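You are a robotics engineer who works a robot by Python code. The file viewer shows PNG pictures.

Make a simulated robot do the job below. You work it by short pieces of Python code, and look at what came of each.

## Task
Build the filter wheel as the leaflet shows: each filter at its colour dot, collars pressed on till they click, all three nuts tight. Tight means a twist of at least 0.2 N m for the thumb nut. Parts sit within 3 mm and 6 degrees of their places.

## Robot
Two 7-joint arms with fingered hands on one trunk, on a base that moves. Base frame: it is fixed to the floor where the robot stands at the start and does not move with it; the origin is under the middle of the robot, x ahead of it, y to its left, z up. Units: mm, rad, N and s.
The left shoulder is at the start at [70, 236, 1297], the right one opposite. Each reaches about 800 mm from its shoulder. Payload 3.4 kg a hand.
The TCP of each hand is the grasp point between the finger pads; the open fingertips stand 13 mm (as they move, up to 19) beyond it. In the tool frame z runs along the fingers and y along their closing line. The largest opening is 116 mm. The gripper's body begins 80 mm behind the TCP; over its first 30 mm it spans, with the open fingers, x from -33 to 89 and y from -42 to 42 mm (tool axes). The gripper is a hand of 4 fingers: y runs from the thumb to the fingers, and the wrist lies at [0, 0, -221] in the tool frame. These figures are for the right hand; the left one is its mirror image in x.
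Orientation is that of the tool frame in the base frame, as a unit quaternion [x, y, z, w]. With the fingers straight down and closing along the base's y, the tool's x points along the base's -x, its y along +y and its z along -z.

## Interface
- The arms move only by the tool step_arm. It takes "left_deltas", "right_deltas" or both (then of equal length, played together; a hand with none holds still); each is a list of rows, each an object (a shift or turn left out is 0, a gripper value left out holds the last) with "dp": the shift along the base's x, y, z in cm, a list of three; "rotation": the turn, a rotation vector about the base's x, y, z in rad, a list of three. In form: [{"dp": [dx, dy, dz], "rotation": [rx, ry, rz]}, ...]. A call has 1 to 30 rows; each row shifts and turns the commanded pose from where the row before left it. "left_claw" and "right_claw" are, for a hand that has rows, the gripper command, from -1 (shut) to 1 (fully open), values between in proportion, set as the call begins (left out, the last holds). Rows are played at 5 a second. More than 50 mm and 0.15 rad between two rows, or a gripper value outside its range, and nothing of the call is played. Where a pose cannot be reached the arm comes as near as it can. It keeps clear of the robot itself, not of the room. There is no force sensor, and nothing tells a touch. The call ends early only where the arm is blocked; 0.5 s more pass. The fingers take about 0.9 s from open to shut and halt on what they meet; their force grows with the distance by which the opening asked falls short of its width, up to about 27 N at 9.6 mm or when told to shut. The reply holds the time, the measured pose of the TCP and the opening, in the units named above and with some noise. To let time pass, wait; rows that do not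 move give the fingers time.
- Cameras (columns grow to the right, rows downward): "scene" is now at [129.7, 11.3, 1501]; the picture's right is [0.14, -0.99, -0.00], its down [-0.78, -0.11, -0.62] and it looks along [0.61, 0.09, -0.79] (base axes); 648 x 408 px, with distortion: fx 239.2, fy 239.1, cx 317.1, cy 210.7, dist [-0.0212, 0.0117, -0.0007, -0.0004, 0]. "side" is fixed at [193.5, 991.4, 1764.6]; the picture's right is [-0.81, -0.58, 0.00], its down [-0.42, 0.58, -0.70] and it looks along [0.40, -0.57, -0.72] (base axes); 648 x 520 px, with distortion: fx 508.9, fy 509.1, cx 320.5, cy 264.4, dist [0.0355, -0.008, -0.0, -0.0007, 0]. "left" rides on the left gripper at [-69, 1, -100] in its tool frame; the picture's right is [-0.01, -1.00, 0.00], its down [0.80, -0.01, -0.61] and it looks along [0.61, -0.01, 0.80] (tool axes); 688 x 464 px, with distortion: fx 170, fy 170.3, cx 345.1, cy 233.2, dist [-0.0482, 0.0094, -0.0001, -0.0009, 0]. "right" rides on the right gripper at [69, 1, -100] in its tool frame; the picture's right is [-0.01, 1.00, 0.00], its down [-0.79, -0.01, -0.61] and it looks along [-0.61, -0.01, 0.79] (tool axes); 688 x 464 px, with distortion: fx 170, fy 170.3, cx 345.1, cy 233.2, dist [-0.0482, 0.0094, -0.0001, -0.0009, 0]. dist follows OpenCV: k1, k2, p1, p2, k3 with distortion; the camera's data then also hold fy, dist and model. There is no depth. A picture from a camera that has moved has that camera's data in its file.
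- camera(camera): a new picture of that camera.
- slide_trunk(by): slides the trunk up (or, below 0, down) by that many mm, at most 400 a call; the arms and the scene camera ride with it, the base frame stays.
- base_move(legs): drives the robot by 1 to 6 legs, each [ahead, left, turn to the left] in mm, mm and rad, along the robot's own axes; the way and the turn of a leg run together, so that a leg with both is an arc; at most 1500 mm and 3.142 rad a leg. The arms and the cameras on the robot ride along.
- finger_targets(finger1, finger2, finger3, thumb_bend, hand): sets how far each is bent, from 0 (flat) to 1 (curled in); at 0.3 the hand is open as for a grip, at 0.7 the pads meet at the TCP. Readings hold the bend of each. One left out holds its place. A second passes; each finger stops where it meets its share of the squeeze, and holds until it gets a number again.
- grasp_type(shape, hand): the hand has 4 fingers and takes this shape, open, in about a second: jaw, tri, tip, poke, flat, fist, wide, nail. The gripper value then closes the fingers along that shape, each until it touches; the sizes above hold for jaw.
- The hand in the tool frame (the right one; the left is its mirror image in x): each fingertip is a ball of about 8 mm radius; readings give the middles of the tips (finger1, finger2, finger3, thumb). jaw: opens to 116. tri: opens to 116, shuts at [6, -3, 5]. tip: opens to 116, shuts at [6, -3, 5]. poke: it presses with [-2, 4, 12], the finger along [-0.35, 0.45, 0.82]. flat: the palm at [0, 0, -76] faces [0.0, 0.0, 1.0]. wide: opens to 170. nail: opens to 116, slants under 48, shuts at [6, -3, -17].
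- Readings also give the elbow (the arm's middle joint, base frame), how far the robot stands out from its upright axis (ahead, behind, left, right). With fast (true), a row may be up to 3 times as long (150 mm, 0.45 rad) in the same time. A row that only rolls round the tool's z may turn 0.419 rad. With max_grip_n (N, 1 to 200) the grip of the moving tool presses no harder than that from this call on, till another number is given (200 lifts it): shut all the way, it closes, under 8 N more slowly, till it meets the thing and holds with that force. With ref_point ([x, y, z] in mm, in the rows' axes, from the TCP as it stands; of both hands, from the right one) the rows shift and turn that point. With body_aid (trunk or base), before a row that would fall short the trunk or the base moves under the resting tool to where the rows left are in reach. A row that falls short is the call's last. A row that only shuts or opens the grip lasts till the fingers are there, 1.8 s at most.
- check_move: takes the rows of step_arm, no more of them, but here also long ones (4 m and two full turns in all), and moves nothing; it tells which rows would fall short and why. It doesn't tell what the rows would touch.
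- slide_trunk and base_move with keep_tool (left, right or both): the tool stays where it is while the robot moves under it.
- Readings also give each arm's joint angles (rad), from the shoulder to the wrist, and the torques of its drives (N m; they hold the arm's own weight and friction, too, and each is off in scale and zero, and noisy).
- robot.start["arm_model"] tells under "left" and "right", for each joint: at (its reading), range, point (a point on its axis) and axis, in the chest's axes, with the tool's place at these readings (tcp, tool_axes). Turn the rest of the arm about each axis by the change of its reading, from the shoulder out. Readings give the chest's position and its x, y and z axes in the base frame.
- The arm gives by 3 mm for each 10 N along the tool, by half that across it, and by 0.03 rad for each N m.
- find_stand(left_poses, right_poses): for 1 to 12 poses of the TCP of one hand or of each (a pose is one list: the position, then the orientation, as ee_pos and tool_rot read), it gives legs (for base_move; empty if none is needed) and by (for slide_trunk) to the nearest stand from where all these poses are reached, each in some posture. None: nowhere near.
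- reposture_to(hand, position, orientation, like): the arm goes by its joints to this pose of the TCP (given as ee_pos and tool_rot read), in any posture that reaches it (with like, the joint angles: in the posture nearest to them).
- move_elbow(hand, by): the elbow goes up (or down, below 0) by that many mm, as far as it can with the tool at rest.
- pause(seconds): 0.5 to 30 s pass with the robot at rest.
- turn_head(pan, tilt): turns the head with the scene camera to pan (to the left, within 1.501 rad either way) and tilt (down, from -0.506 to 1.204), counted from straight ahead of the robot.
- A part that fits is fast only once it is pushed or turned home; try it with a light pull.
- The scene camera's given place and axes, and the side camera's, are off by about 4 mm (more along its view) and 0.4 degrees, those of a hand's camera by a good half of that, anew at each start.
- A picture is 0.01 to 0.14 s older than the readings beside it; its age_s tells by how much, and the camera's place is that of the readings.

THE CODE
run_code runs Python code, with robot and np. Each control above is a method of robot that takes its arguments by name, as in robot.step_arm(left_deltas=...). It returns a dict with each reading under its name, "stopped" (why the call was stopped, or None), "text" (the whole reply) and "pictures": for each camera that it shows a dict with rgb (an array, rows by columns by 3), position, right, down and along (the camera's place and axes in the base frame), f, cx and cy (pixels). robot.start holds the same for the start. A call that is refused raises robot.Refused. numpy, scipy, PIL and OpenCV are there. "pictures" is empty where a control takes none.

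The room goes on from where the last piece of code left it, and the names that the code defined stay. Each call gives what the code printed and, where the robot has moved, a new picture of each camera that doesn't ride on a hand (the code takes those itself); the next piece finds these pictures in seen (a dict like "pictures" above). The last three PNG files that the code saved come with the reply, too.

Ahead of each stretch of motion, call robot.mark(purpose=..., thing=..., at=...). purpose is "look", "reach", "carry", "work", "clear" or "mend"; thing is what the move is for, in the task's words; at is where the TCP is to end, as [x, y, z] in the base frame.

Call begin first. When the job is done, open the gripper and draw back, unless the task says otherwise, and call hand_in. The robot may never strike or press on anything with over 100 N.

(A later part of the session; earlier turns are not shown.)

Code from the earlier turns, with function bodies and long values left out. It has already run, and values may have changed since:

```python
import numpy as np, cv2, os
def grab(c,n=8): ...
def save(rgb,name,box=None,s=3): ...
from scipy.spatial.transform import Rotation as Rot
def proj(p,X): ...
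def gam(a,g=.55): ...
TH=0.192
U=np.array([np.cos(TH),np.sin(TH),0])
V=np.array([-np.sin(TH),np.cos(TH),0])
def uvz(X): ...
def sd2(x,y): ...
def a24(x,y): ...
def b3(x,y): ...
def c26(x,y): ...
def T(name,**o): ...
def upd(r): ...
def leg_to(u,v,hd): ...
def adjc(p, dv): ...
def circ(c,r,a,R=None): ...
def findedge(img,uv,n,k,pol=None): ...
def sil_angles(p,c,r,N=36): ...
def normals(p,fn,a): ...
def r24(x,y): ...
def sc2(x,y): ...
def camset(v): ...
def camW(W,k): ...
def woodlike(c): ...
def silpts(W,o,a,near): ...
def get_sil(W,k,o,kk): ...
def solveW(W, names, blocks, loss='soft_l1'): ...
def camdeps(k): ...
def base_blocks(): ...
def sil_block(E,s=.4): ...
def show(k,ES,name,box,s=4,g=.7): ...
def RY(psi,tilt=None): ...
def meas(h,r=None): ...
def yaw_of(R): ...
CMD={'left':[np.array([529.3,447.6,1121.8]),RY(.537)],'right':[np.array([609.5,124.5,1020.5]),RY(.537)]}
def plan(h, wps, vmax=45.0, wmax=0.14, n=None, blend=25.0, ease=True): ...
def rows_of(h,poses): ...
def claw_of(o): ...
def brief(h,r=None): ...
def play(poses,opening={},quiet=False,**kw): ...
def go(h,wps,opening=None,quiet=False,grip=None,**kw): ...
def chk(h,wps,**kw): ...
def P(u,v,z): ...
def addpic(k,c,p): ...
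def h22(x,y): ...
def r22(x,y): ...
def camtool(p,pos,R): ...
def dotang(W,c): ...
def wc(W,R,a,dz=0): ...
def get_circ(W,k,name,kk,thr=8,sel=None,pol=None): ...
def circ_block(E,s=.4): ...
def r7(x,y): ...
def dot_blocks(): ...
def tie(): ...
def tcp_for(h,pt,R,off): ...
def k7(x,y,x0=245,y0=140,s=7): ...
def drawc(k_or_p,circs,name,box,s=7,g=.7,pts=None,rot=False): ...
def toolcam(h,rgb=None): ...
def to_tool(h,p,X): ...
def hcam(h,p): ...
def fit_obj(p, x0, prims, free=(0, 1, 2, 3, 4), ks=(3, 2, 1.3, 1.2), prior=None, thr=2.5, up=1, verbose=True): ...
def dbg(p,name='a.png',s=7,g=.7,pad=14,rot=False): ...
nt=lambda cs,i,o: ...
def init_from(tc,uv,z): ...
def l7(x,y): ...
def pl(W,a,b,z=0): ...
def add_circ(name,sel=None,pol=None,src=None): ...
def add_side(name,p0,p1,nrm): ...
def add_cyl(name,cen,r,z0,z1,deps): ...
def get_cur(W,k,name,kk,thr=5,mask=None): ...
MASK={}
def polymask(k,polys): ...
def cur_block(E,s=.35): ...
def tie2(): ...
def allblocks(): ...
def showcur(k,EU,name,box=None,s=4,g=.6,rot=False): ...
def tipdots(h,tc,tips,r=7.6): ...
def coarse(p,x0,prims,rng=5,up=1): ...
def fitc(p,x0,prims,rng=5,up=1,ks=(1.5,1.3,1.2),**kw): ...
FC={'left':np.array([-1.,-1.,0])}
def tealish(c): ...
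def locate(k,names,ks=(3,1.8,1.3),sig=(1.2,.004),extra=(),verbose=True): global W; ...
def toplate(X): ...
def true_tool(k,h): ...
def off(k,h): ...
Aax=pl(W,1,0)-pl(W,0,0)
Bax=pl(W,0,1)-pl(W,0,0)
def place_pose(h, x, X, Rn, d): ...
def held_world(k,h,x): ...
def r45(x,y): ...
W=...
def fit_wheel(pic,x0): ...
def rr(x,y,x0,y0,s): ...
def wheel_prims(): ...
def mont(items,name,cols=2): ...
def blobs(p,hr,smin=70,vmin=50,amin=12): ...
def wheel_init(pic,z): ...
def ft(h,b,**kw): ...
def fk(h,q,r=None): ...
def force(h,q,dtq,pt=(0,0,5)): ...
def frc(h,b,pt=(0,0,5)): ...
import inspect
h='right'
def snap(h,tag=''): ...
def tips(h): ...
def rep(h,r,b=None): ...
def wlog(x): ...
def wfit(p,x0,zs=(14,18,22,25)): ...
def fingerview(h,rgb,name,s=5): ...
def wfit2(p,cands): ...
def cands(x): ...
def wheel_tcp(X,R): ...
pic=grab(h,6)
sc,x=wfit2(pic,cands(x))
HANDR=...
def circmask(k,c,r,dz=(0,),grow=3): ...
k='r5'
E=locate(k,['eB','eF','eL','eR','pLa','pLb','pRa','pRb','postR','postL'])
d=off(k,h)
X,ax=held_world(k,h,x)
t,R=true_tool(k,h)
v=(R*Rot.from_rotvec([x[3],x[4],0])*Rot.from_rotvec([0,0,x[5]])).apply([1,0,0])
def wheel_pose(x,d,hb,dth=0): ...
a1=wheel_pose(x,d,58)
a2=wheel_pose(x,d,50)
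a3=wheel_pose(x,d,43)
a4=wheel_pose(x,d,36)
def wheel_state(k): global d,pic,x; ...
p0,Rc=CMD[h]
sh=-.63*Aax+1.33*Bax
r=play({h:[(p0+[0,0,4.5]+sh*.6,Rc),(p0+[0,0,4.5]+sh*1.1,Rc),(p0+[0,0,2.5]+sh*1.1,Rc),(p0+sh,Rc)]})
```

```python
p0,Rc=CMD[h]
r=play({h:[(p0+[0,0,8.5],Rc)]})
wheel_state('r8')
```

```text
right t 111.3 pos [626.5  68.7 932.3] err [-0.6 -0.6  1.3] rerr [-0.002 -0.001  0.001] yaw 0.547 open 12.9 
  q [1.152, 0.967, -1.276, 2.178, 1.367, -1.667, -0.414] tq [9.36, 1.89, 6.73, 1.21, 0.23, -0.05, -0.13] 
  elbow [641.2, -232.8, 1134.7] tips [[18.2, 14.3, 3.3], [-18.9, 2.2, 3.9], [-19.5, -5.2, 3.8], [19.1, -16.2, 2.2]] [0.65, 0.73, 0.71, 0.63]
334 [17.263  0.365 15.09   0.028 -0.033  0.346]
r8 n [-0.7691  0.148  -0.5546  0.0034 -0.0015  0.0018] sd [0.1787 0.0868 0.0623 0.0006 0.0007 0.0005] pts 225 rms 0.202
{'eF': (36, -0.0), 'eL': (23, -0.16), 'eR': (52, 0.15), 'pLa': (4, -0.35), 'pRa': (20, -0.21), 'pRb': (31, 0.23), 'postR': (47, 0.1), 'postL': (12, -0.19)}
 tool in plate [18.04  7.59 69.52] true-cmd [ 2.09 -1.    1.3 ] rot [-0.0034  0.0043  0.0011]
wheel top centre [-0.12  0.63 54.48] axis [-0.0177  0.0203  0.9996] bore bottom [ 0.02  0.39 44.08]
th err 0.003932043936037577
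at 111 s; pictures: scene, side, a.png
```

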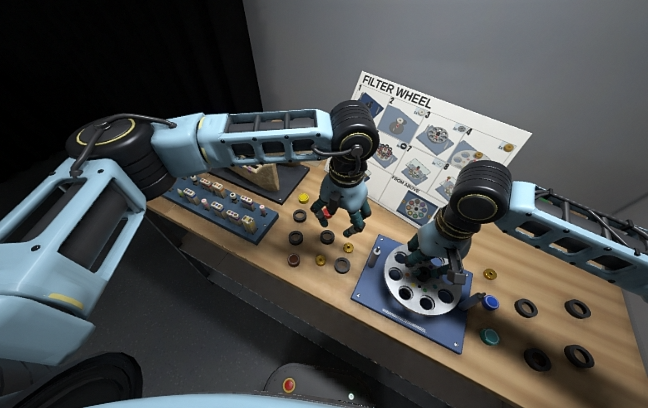

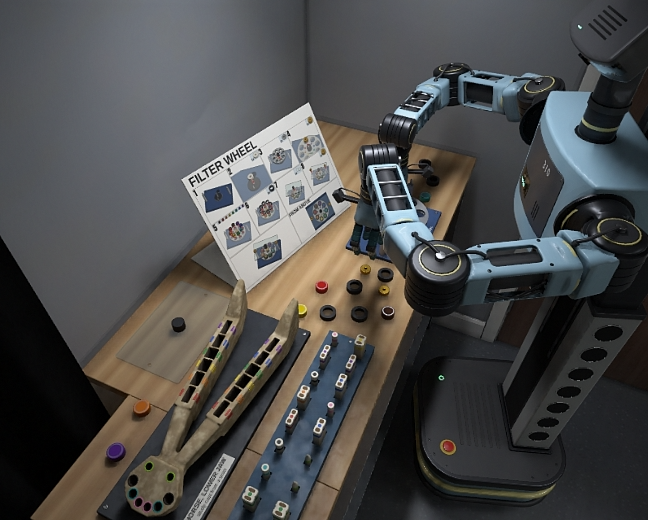

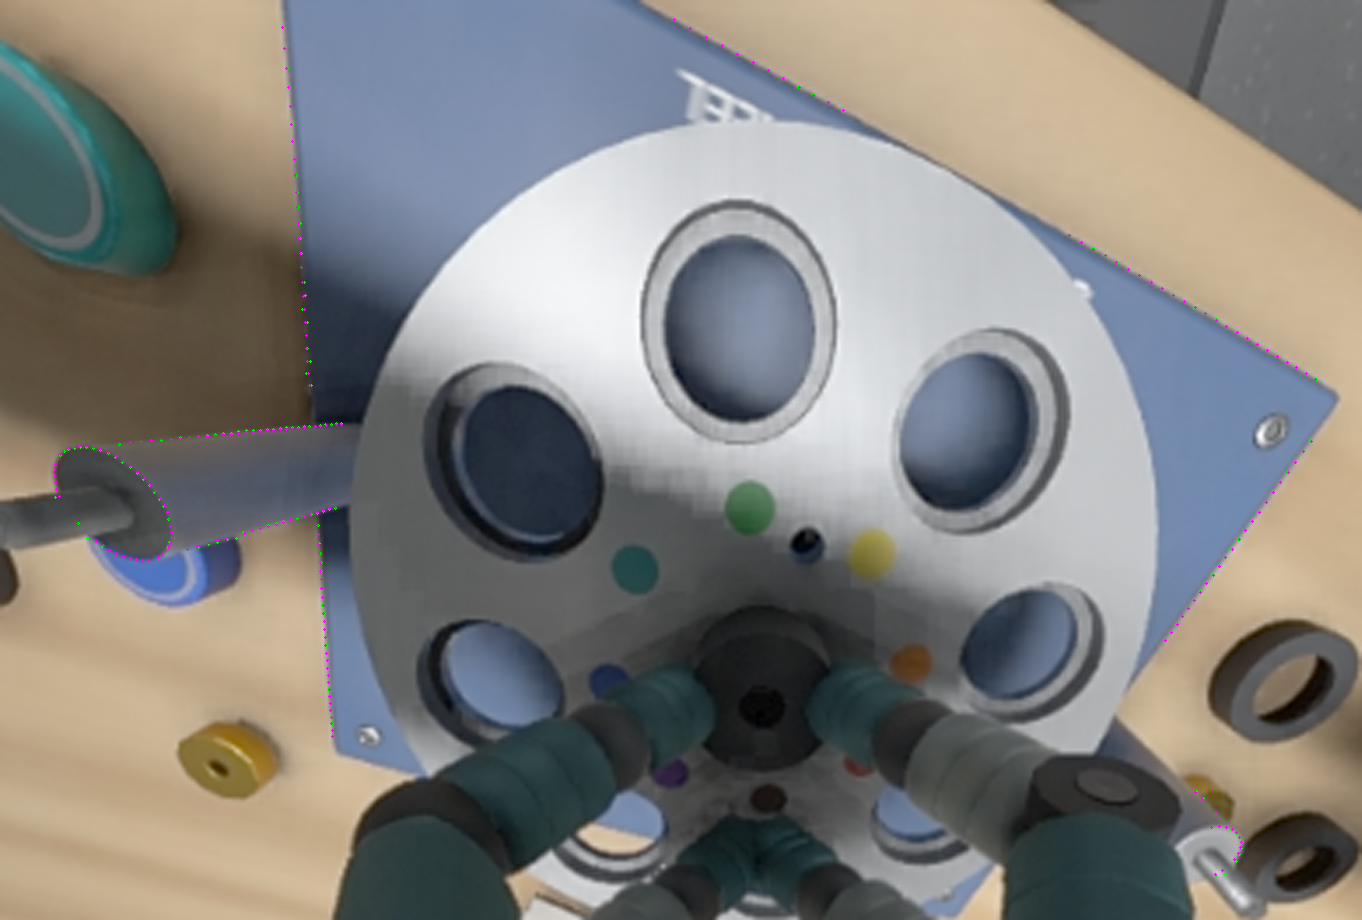

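```python
p0,Rc=CMD[h];sh=-.3*Bax
r=play({h:[(p0+[0,0,-2]+sh,Rc),(p0+[0,0,-4]+sh,Rc),(p0+[0,0,-7]+sh,Rc)]})
wheel_state('r9')
```

```text
right t 112.2 pos [628.6  68.4 927.5] err [ 1.4 -0.6  3.5] rerr [-0.002  0.001  0.001] yaw 0.547 open 12.9 
  q [1.145, 0.965, -1.281, 2.171, 1.358, -1.658, -0.417] tq [6.12, 0.91, 3.83, 0.88, 0.34, 0.04, -0.17] 
  elbow [640.9, -232.4, 1131.1] tips [[18.6, 14.7, 2.4], [-18.9, 2.2, 3.9], [-19.5, -5.2, 3.8], [19.1, -16.2, 2.2]] [0.66, 0.73, 0.71, 0.63]
346 [17.534  0.242 13.864  0.023  0.007  0.345]
r9 n [-1.3292  0.5002  0.2539  0.0057 -0.0002  0.0004] sd [0.1714 0.0818 0.0538 0.0006 0.0007 0.0004] pts 237 rms 0.194
{'eF': (37, -0.04), 'eL': (24, -0.16), 'eR': (51, 0.09), 'pLa': (5, -0.27), 'pRa': (22, -0.18), 'pRb': (33, 0.22), 'postR': (49, 0.08), 'postL': (16, -0.14)}
 tool in plate [18.77  7.75 66.27] true-cmd [ 2.71 -0.41  5.05] rot [-0.0024  0.0051  0.0008]
wheel top centre [ 0.41  0.61 52.46] axis [0.0198 0.0354 0.9992] bore bottom [ 0.14  0.29 42.07]
th err 0.004153912842632029
at 112 s; pictures: scene, side, a.png
```

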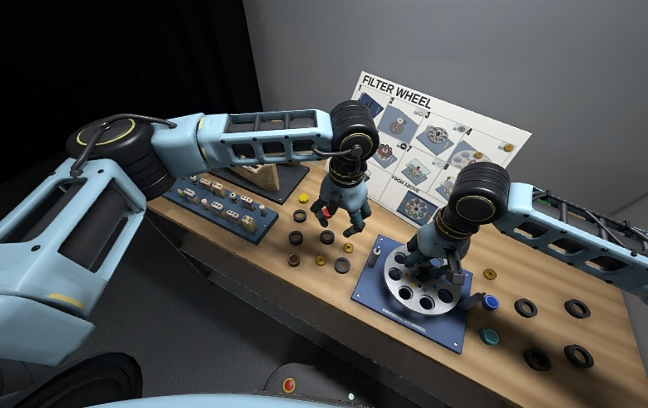

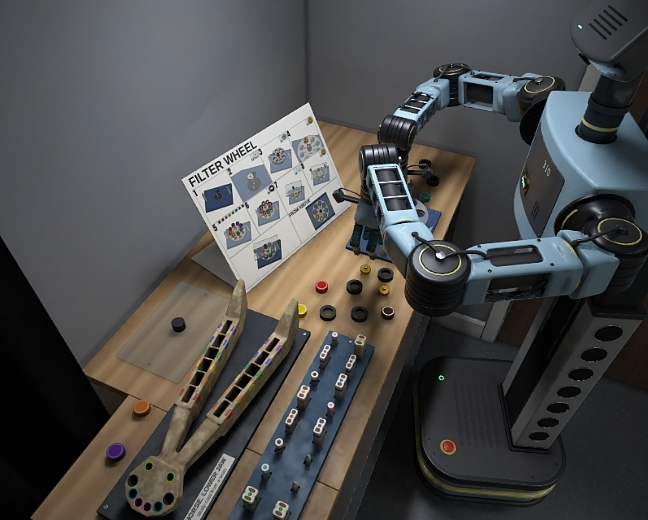

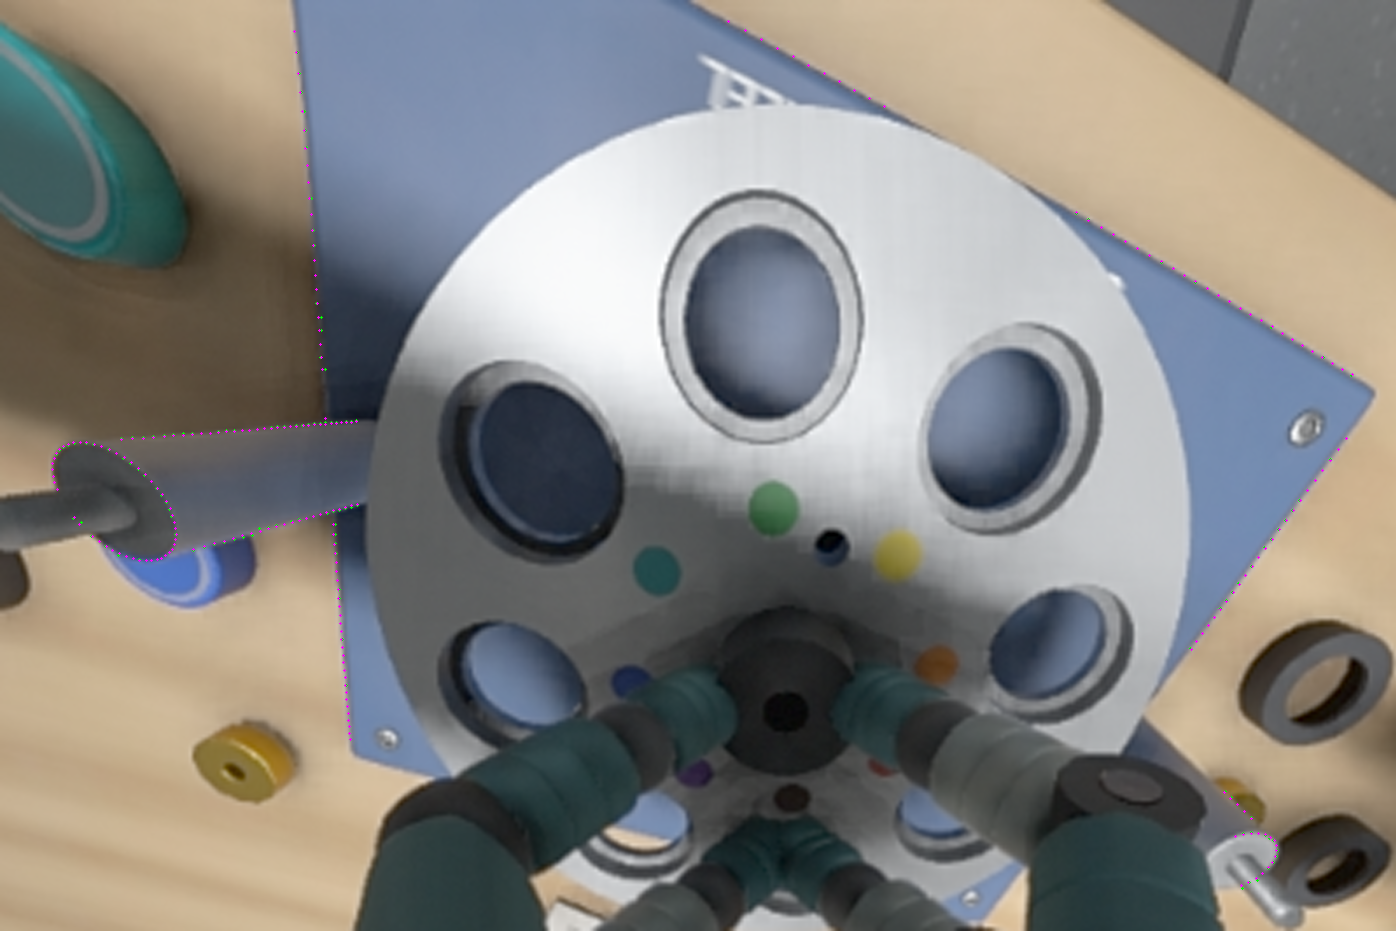

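```python
p0,Rc=CMD[h];e=.6*Aax+.8*Bax
r=play({h:[(p0+[0,0,3]-e*.7,Rc),(p0+[0,0,3]-e*1.6,Rc),(p0+[0,0,2]-e*1.6,Rc),(p0+[0,0,0]-e*.9,Rc)]})
wheel_state('r10')
```

```text
right t 113.6 pos [626.8  68.5 923.6] err [ 0.   0.3 -0.4] rerr [-0.002  0.001  0.001] yaw 0.547 open 12.8 
  q [1.138, 0.969, -1.285, 2.175, 1.349, -1.653, -0.415] tq [8.46, 1.81, 6.34, 1.2, 0.07, 0.07, -0.17] 
  elbow [640.3, -235.0, 1131.8] tips [[18.6, 14.7, 2.4], [-18.9, 2.2, 3.9], [-19.5, -5.2, 3.8], [19.1, -16.2, 2.2]] [0.65, 0.73, 0.71, 0.63]
336 [17.241  0.309 15.     0.015 -0.031  0.343]
r10 n [-1.808   1.2725  0.2046  0.0059 -0.0003  0.0028] sd [0.1624 0.0759 0.0494 0.0005 0.0006 0.0004] pts 254 rms 0.2
{'eF': (42, -0.02), 'eL': (28, -0.15), 'eR': (51, 0.15), 'pLa': (7, -0.26), 'pRa': (25, -0.12), 'pRb': (34, 0.21), 'postR': (50, 0.05), 'postL': (17, -0.02)}
 tool in plate [18.02  6.81 62.54] true-cmd [ 2.55 -0.66  1.32] rot [-0.0027  0.0053  0.0003]
wheel top centre [-0.12 -0.16 47.59] axis [-0.0087  0.0095  0.9999] bore bottom [-0.05 -0.28 37.19]
th err 0.006431938154856015
at 114 s; pictures: scene, side, a.png
```

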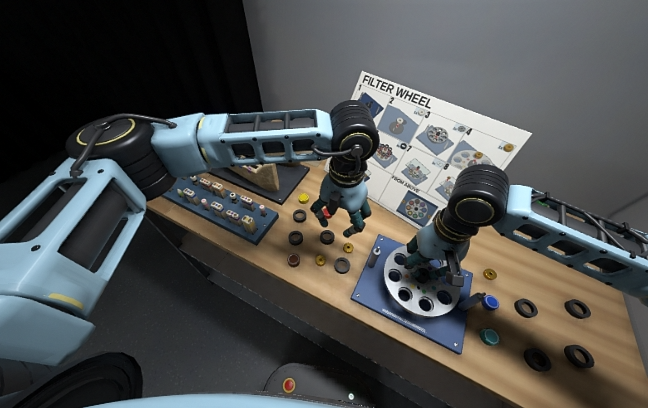

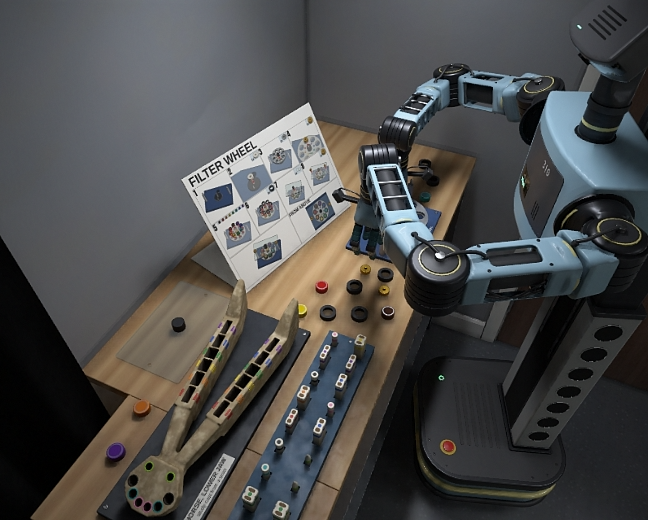

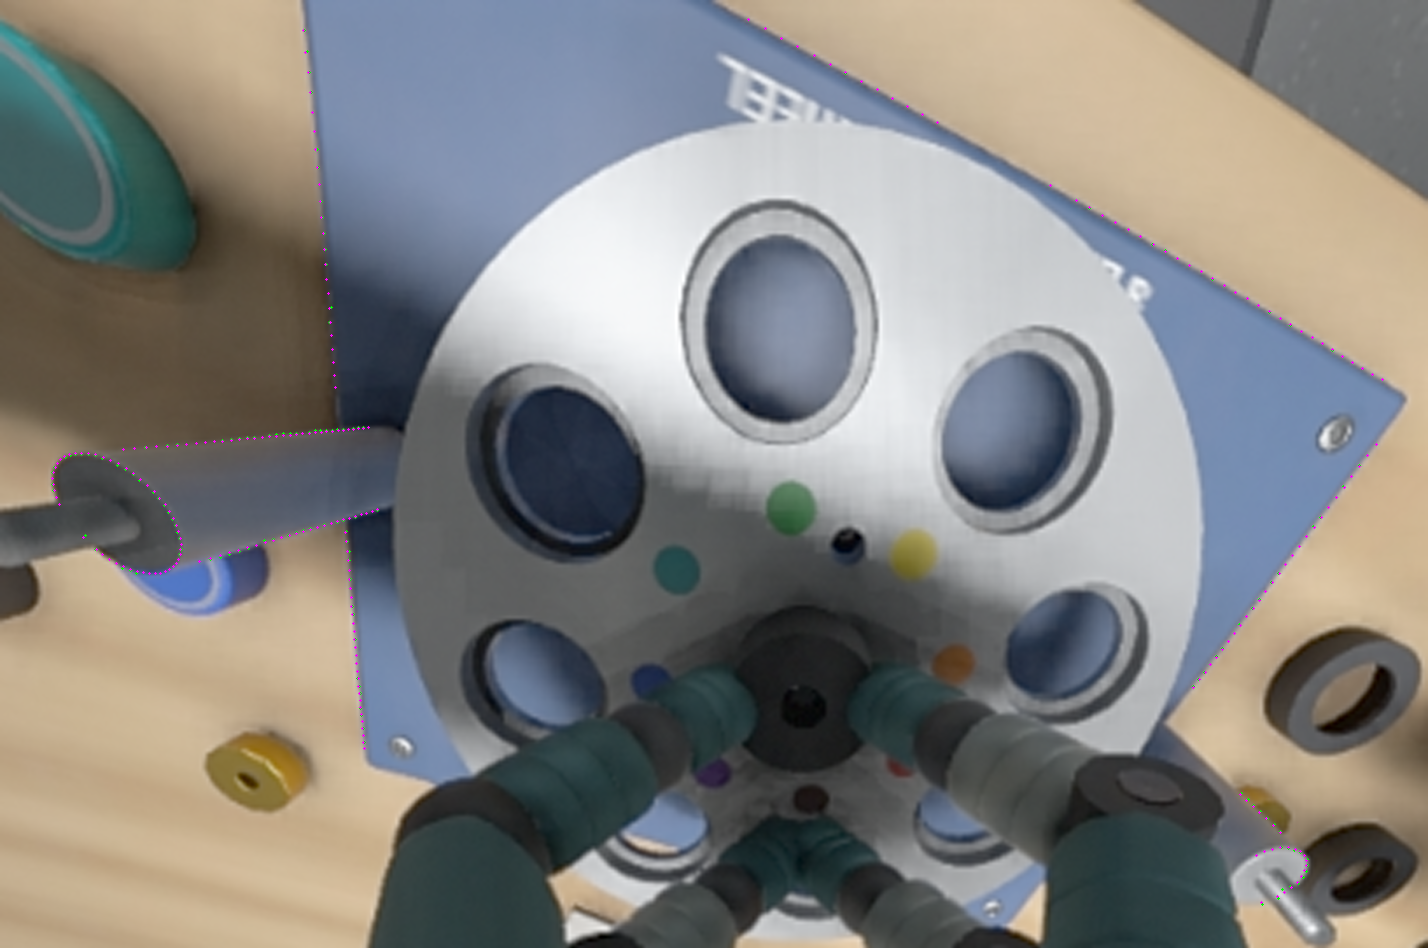

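```python
p0,Rc=CMD[h]
def turn_about(p,R,c,a):
    Q=Rot.from_rotvec([0,0,a]);c=np.array([c[0],c[1],p[2]]);return c+Q.apply(p-c),Q*R
p1,R1=turn_about(p0+e*.15,Rc,pl(W,0,0),-.005)
r=play({h:[(p1+[0,0,-z],R1) for z in (5,11,15,19,22,24.5)]})
wheel_state('r11')
```

```text
right t 115.1 pos [626.3  69.8 903.1] err [-0.6  1.5  3.6] rerr [-0.     0.001 -0.004] yaw 0.537 open 12.9 
  q [1.096, 0.965, -1.311, 2.155, 1.295, -1.609, -0.421] tq [5.93, 0.94, 4.0, 0.82, 0.25, 0.2, -0.13] 
  elbow [637.1, -234.7, 1121.8] tips [[18.6, 14.7, 2.4], [-18.9, 2.2, 3.9], [-19.5, -5.2, 3.8], [19.1, -16.2, 2.2]] [0.66, 0.73, 0.71, 0.63]
323 [17.231  0.256 13.825  0.004 -0.026  0.342]
r11 n [-1.6082  0.3493 -0.4045  0.0079  0.0009  0.0029] sd [0.1236 0.0542 0.0269 0.0004 0.0005 0.0002] pts 331 rms 0.242
{'eF': (43, -0.06), 'eL': (31, -0.16), 'eR': (47, 0.47), 'pLa': (21, -0.15), 'pRa': (40, 0.02), 'pRb': (48, 0.18), 'postR': (67, 0.12), 'postL': (34, -0.08)}
 tool in plate [17.59  6.89 41.12] true-cmd [ 2.   -0.74  4.39] rot [-0.0011  0.0058 -0.0027]
wheel top centre [-0.54  0.04 27.33] axis [0.0023 0.001  1.    ] bore bottom [-0.57  0.04 16.94]
th err -0.000828433857713945
at 115 s; pictures: scene, side, a.png
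```

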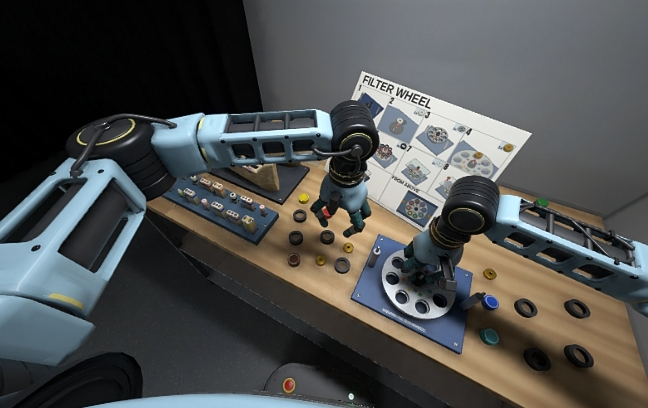

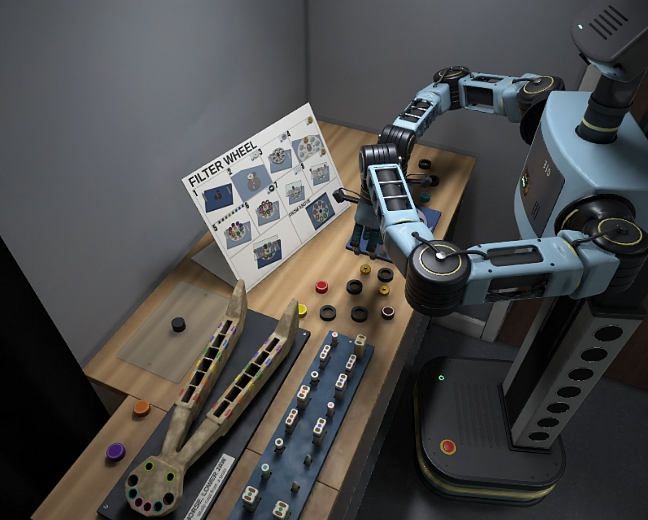

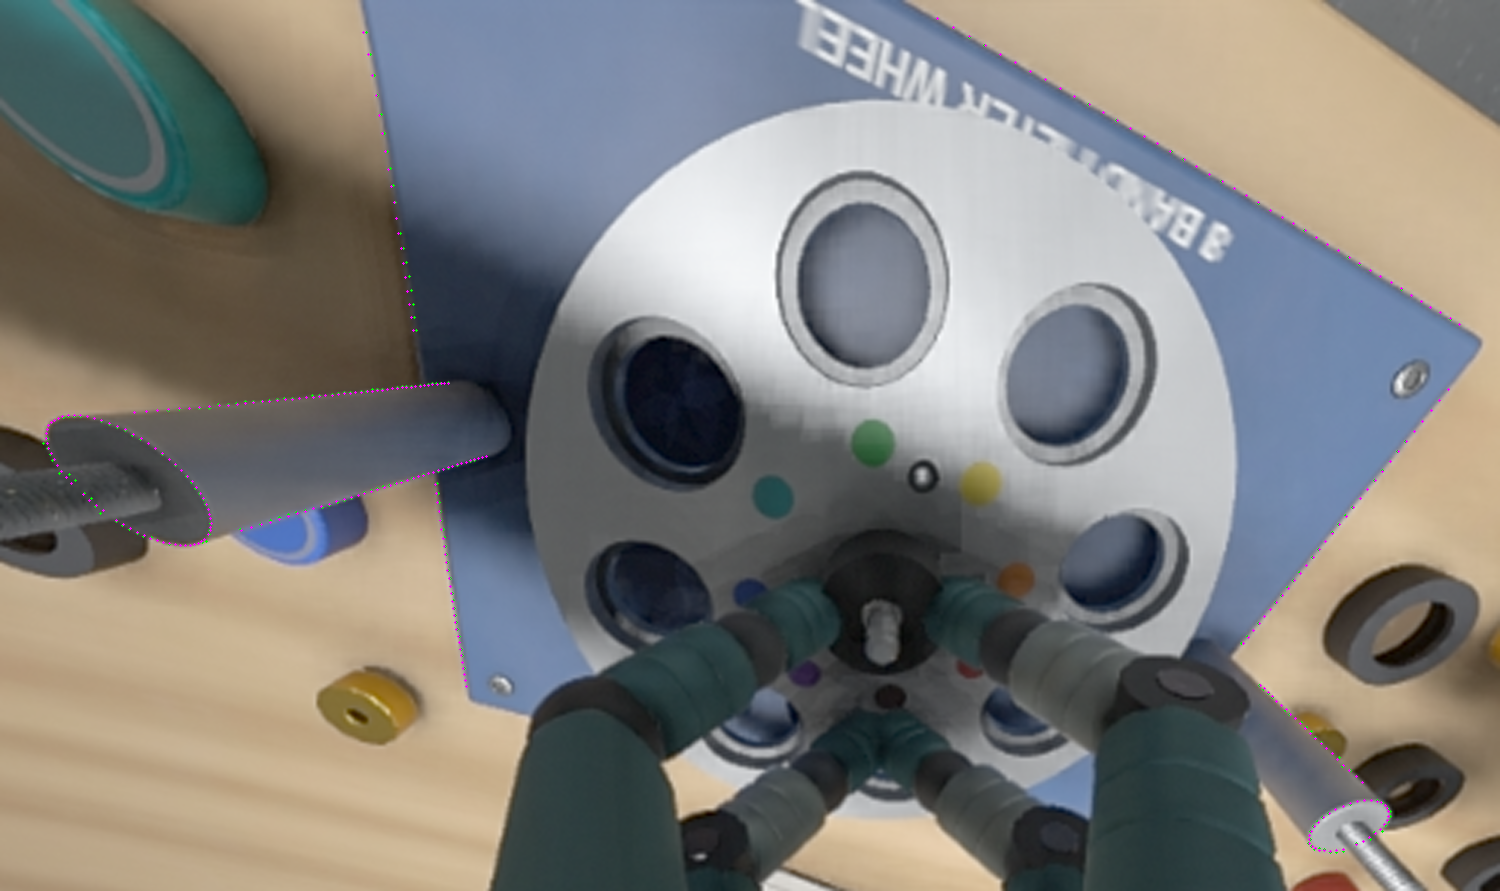

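```python
def plan2(h,segs):
    keep=list(CMD[h]);ps=[]
    for wps,kw in segs:
        ps+=plan(h,wps,**kw);CMD[h]=list(ps[-1])
    CMD[h]=keep;return ps
p0,Rc=CMD['right']
Rg=RY(TH,-V*.35)
print(Rg.apply([0,0,1]))
wait=np.array([905,-135,965.])
robot.mark(purpose='clear',thing='wheel',at=[float(v) for v in p0+[0,0,90]])
r=play({'right':[(p0+[0,0,3],Rc),(p0+[0,0,4],Rc)]},{'right':44},True)
nb=np.array([W['nutB_x'],W['nutB_y'],W['zt']]);RL=RY(TH)
tl=nb-19*U+[0,0,42]
robot.mark(purpose='reach',thing='thumb nut for the spindle',at=[float(v) for v in nb-19*U+[0,0,14]])
pr_=plan('right',[(p0+[2,-2,85],Rc),(np.array([810,-70,990.]),RY(.3,-V*.12)),(wait,Rg)],vmax=45,blend=30)
pl_=plan('left',[(tl+[0,0,40],RL),(tl,RL)],n=len(pr_)-2)
r=play({'right':pr_,'left':pl_})
LP=grab('left',8);RP=grab('right',8)
save(gam(LP['rgb'],.7),'a.png',None,2);save(gam(RP['rgb'],.7),'b.png',None,2)
```

```text
[ 0.33659691  0.06543263 -0.93937271]
right t 119.2 pos [ 906.4 -135.4  965.4] err [ 1.4 -0.4  0.4] rerr [-0.003  0.008 -0.005] yaw 0.187 open 44.2 
  q [1.07, 1.405, -1.079, 1.623, 1.306, -1.279, -0.998] tq [6.94, 5.39, 6.5, -0.02, -0.22, 0.38, -0.12] 
  elbow [588.5, -332.1, 1179.3] tips [[18.6, 30.0, 4.0], [-19.6, 30.0, 4.6], [-19.3, -30.4, 5.3], [18.7, -29.9, 4.8]] [0.55, 0.55, 0.55, 0.55]
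left t 119.2 pos [505.  260.  893.1] err [-2.1  0.3 -1. ] rerr [-0.001  0.006 -0.002] yaw 0.19 open 36.3 
  q [1.379, 0.517, -1.649, 1.984, -1.792, 1.484, -0.431] tq [11.87, -0.5, 5.28, 0.86, 0.0, -0.05, 0.0] 
  elbow [303.3, 487.1, 1148.3] tips [[-18.9, 26.1, 5.1], [19.0, 26.4, 3.8], [19.0, -26.5, 5.2], [-18.6, -26.8, 5.4]] [0.57, 0.58, 0.58, 0.57]
at 119 s; pictures: scene, side, a.png, b.png
```

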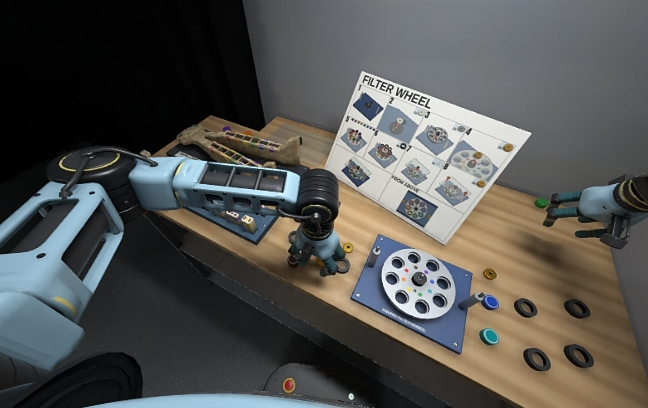

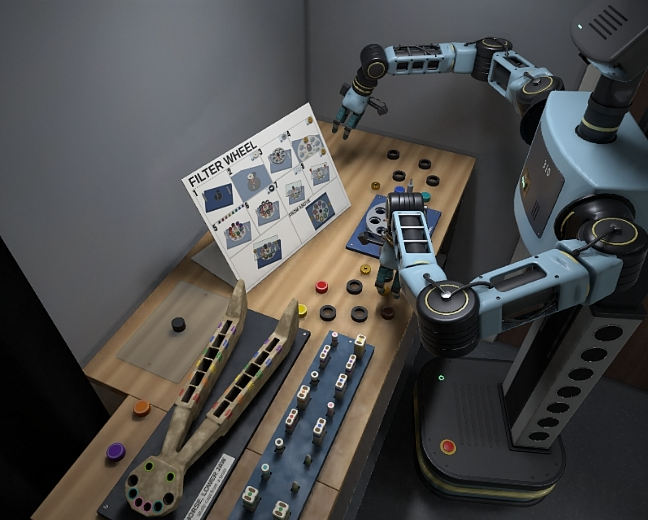

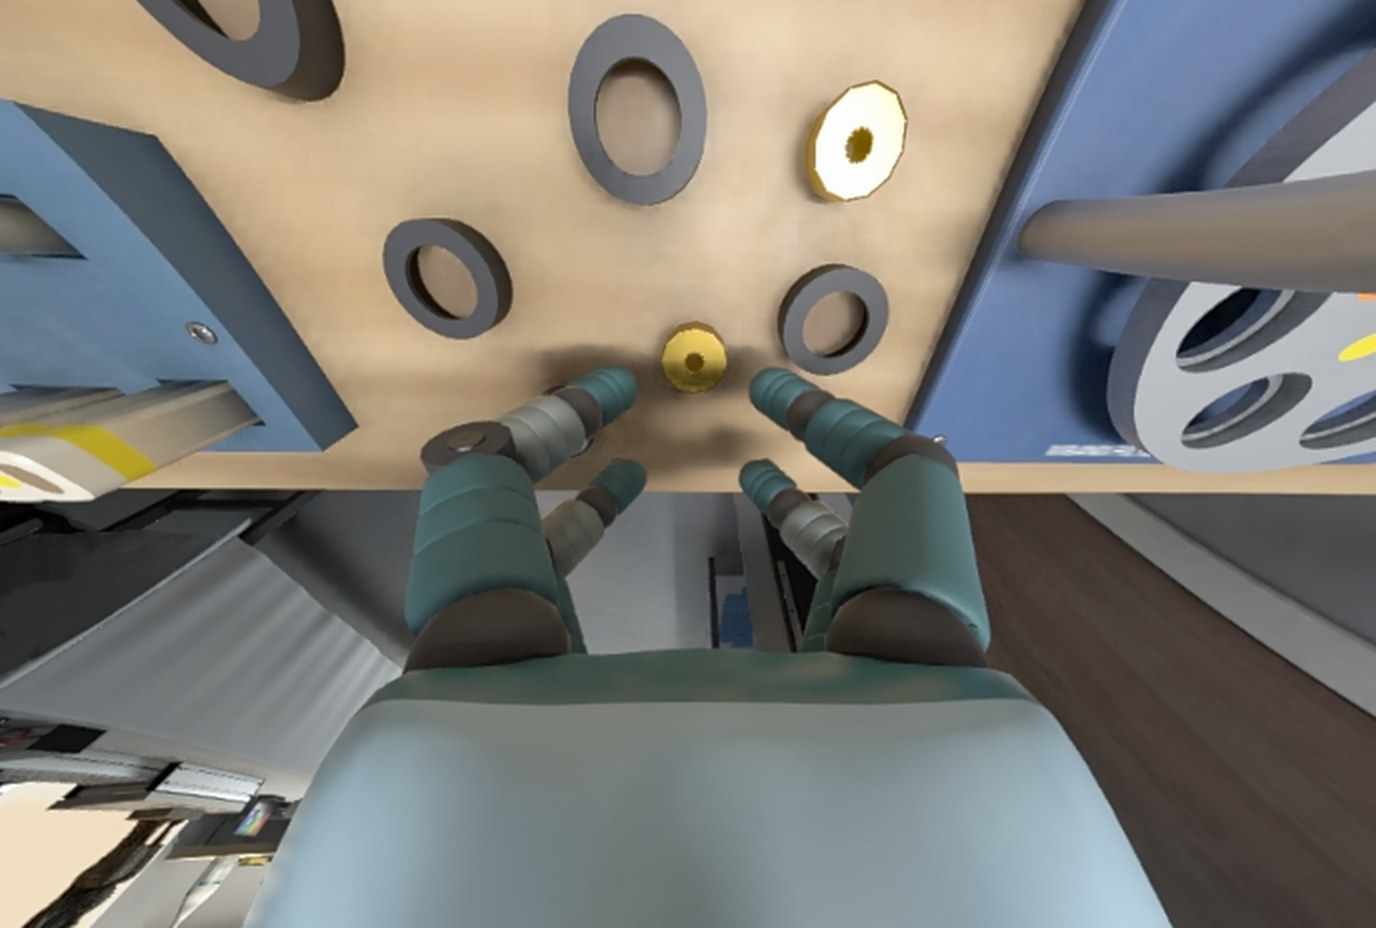

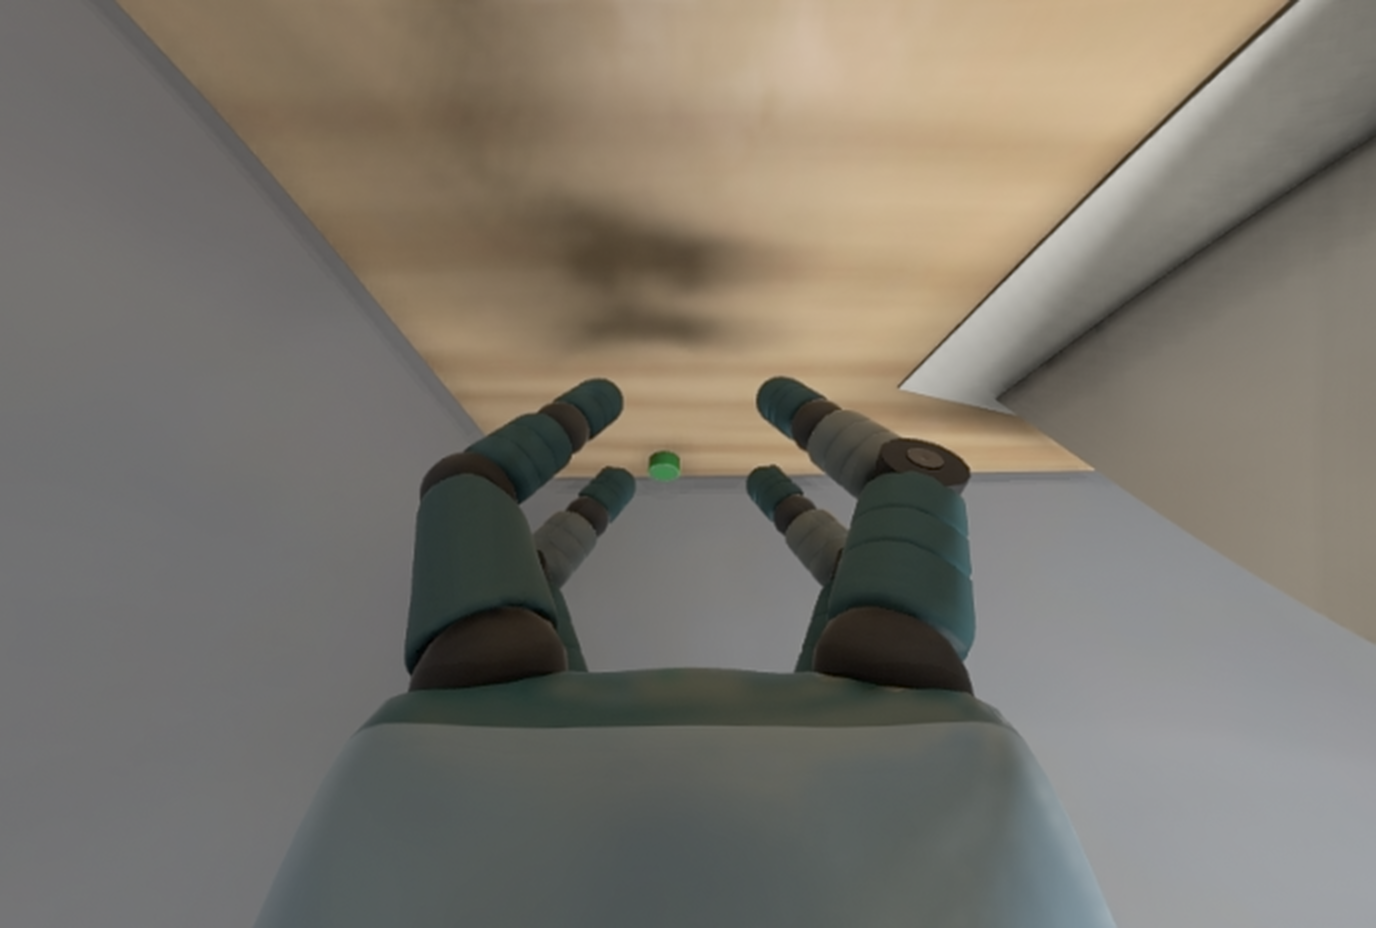

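```python
HANDL=[(120,464),(170,360),(200,335),(203,300),(208,218),(290,178),(400,178),(482,218),(497,320),(530,370),(590,464)]
h='left';k='l14';addpic(k,'left',LP);polymask(k,[HANDL])
MASK[k]|=circmask(k,pl(W,0,0,26.3),79,(0,-10.4))
E=locate(k,['eB','eF','eL','pLa','pLb','postL']);showcur(k,E,'b.png',s=2.5)
d=off(k,h)
p=camW(W,k)
NUT=[(0,11.2,nt,None),(0,3.1,None,None)]
nb=np.array([W['nutB_x'],W['nutB_y'],W['zt']+14.1])
xn=fitc(p,[*nb,0,0],NUT,free=(0,1));dbg(p,'a.png',s=20)
print(to_tool(h,p,xn[:3])-FC[h])
```

```text
l14 n [ 0.1366  0.0259 -0.4912 -0.0003 -0.0007 -0.0006] sd [0.4267 0.4083 0.4377 0.0018 0.0036 0.0016] pts 103 rms 0.204
{'eF': (32, 0.01), 'pLa': (37, 0.04), 'pLb': (34, -0.09)}
 tool in plate [-64.69 219.09  30.79] true-cmd [-0.4  -0.14 -0.58] rot [0.0016 0.0053 0.0001]
fit [527.229 263.372 866.216   0.      0.   ] sd [0.049 0.072] n [58, 15] med px 0.275
[-21.0071925   -0.22558767  27.21366296]
at 119 s; pictures: b.png, a.png
```

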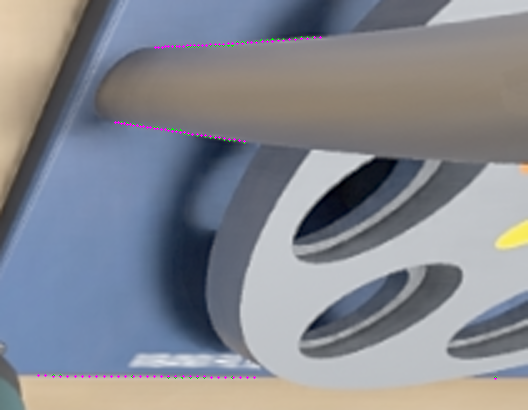

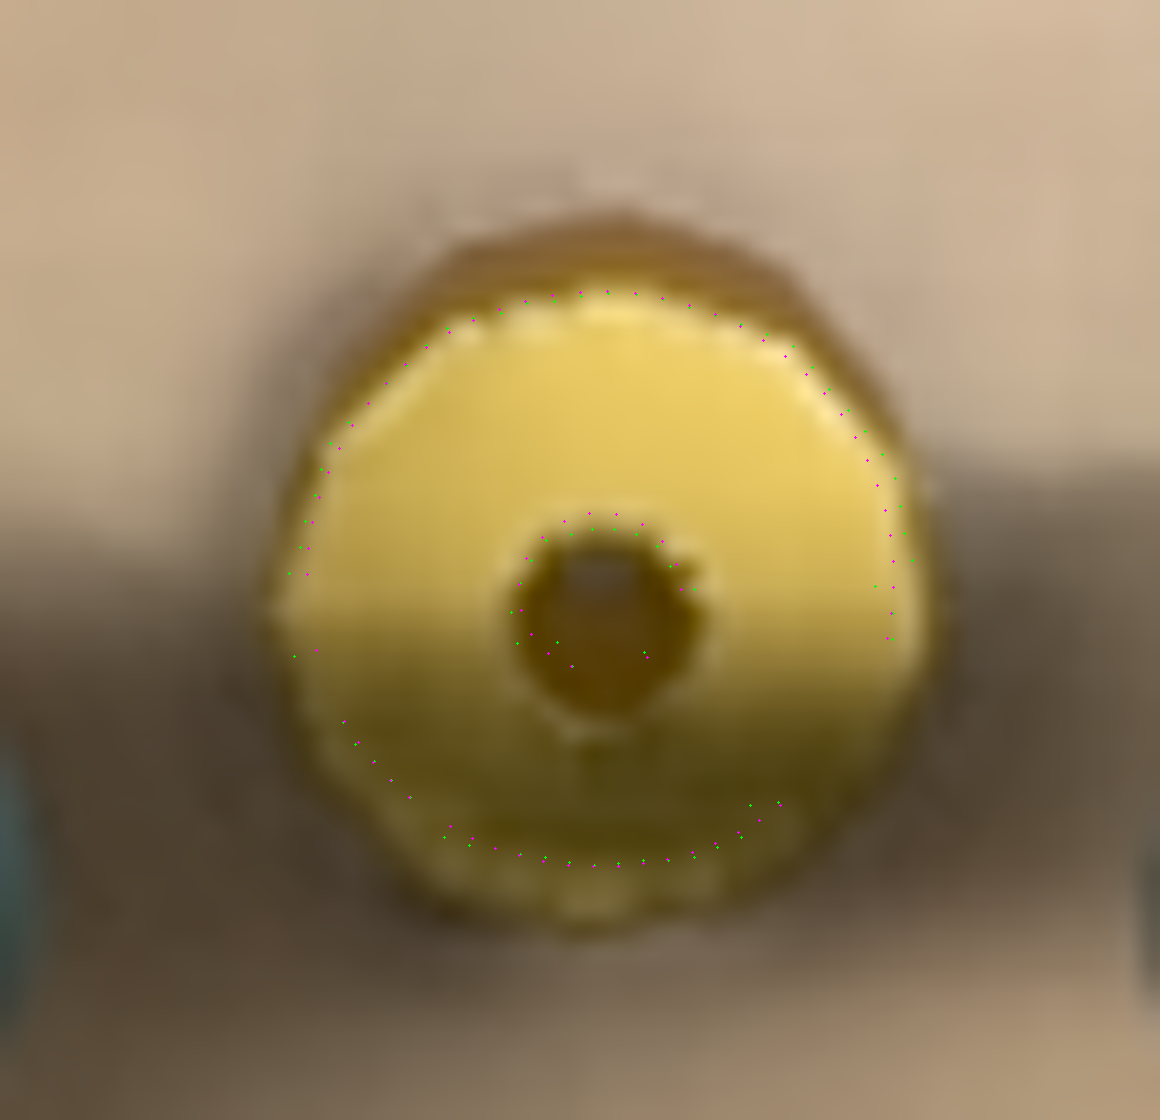

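```python
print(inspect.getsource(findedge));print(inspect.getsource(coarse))
xh_=fit_obj(p,[xn[0]-1.3,xn[1]-.3,xn[2],0,0],[(0,3.6,None,1)],free=(0,1),ks=(2,1.5,1.2));print(to_tool(h,p,xh_[:3])-FC[h])
na=np.array([W['nutA_x'],W['nutA_y'],W['zt']+14.1])
xa_=fit_obj(p,[*na,0,0],[(0,3.6,None,1)],free=(0,1),ks=(3,2,1.5,1.2))
drawc(p,[(xh_[:3],3.6),(xh_[:3],12.6),(xh_[:3]-[0,0,14.1],12.6)],'a.png',(322,155,372,205),s=18)
drawc(p,[(xa_[:3],3.6),(xa_[:3],12.6),(xa_[:3]-[0,0,14.1],12.6)],'b.png',(392,30,466,110),s=12,g=1)
```

```text
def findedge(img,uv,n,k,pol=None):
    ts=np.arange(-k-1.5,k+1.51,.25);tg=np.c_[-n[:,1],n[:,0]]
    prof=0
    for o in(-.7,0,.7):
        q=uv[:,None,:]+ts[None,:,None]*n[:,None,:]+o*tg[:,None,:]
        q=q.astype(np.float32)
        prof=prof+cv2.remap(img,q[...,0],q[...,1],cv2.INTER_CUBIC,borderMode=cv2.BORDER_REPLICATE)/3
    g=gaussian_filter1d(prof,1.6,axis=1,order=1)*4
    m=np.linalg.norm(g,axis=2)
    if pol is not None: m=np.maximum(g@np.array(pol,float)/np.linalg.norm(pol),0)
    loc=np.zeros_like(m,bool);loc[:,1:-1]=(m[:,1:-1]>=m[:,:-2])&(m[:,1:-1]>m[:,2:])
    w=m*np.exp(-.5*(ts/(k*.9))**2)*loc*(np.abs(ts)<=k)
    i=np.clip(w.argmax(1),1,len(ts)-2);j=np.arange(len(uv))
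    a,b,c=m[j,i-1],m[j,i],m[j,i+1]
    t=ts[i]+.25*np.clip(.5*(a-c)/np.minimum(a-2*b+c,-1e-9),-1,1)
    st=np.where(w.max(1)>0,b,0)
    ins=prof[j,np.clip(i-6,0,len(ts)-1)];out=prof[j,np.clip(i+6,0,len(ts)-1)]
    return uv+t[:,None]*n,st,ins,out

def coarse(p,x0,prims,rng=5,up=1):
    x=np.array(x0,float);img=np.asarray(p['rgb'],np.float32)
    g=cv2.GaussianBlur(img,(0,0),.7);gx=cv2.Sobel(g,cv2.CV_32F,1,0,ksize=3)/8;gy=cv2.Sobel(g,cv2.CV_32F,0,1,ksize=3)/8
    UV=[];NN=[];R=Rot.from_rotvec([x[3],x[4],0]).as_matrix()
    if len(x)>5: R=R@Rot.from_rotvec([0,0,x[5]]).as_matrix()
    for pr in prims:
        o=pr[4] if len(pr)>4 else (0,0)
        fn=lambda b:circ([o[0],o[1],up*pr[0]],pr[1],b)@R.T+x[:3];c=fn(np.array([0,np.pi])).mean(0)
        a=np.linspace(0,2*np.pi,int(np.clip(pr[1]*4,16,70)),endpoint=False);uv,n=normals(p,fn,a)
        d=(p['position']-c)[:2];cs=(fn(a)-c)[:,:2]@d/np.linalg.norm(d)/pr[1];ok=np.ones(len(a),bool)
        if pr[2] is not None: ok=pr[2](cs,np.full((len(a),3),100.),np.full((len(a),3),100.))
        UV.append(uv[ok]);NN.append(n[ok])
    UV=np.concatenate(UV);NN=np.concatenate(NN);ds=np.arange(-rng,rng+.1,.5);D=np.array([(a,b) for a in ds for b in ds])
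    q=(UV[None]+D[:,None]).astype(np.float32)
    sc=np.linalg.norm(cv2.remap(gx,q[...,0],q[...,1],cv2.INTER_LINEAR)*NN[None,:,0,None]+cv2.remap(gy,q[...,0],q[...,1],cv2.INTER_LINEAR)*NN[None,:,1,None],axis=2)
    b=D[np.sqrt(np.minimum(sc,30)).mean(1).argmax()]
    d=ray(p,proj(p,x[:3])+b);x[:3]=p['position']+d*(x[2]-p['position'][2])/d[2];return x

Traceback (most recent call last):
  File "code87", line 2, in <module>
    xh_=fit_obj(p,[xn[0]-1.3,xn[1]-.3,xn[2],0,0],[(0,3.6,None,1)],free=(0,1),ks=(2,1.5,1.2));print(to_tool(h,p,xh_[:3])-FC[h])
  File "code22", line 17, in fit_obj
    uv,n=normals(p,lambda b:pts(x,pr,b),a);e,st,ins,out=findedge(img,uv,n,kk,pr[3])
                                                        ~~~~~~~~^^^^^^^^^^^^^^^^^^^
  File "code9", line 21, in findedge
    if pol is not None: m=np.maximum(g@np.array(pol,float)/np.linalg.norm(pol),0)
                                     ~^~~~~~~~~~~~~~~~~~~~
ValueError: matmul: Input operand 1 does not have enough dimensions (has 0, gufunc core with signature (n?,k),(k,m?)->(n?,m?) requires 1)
at 119 s; pictures: none, as the robot has not moved
```

```python
ONE=(1,1,1)
xh_=fit_obj(p,[xn[0]-1.3,xn[1]-.3,xn[2],0,0],[(0,3.6,None,ONE)],free=(0,1),ks=(2,1.5,1.2));print(to_tool(h,p,xh_[:3])-FC[h])
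na=np.array([W['nutA_x'],W['nutA_y'],W['zt']+14.1])
xa_=fit_obj(p,[*na,0,0],[(0,3.6,None,ONE)],free=(0,1),ks=(3,2,1.5,1.2))
drawc(p,[(xh_[:3],3.6),(xh_[:3],12.6),(xh_[:3]-[0,0,14.1],12.6)],'a.png',(322,155,372,205),s=18)
drawc(p,[(xa_[:3],3.6),(xa_[:3],12.6),(xa_[:3]-[0,0,14.1],12.6)],'b.png',(392,30,466,110),s=12,g=1)
```

```text
fit [526.181 262.98  866.216   0.      0.   ] sd [0.073 0.07 ] n [22] med px 0.068
[-19.9043326   -0.41045436  27.21852989]
fit [597.26  230.373 866.216   0.      0.   ] sd [0.081 0.066] n [22] med px 0.251
at 119 s; pictures: a.png, b.png
```

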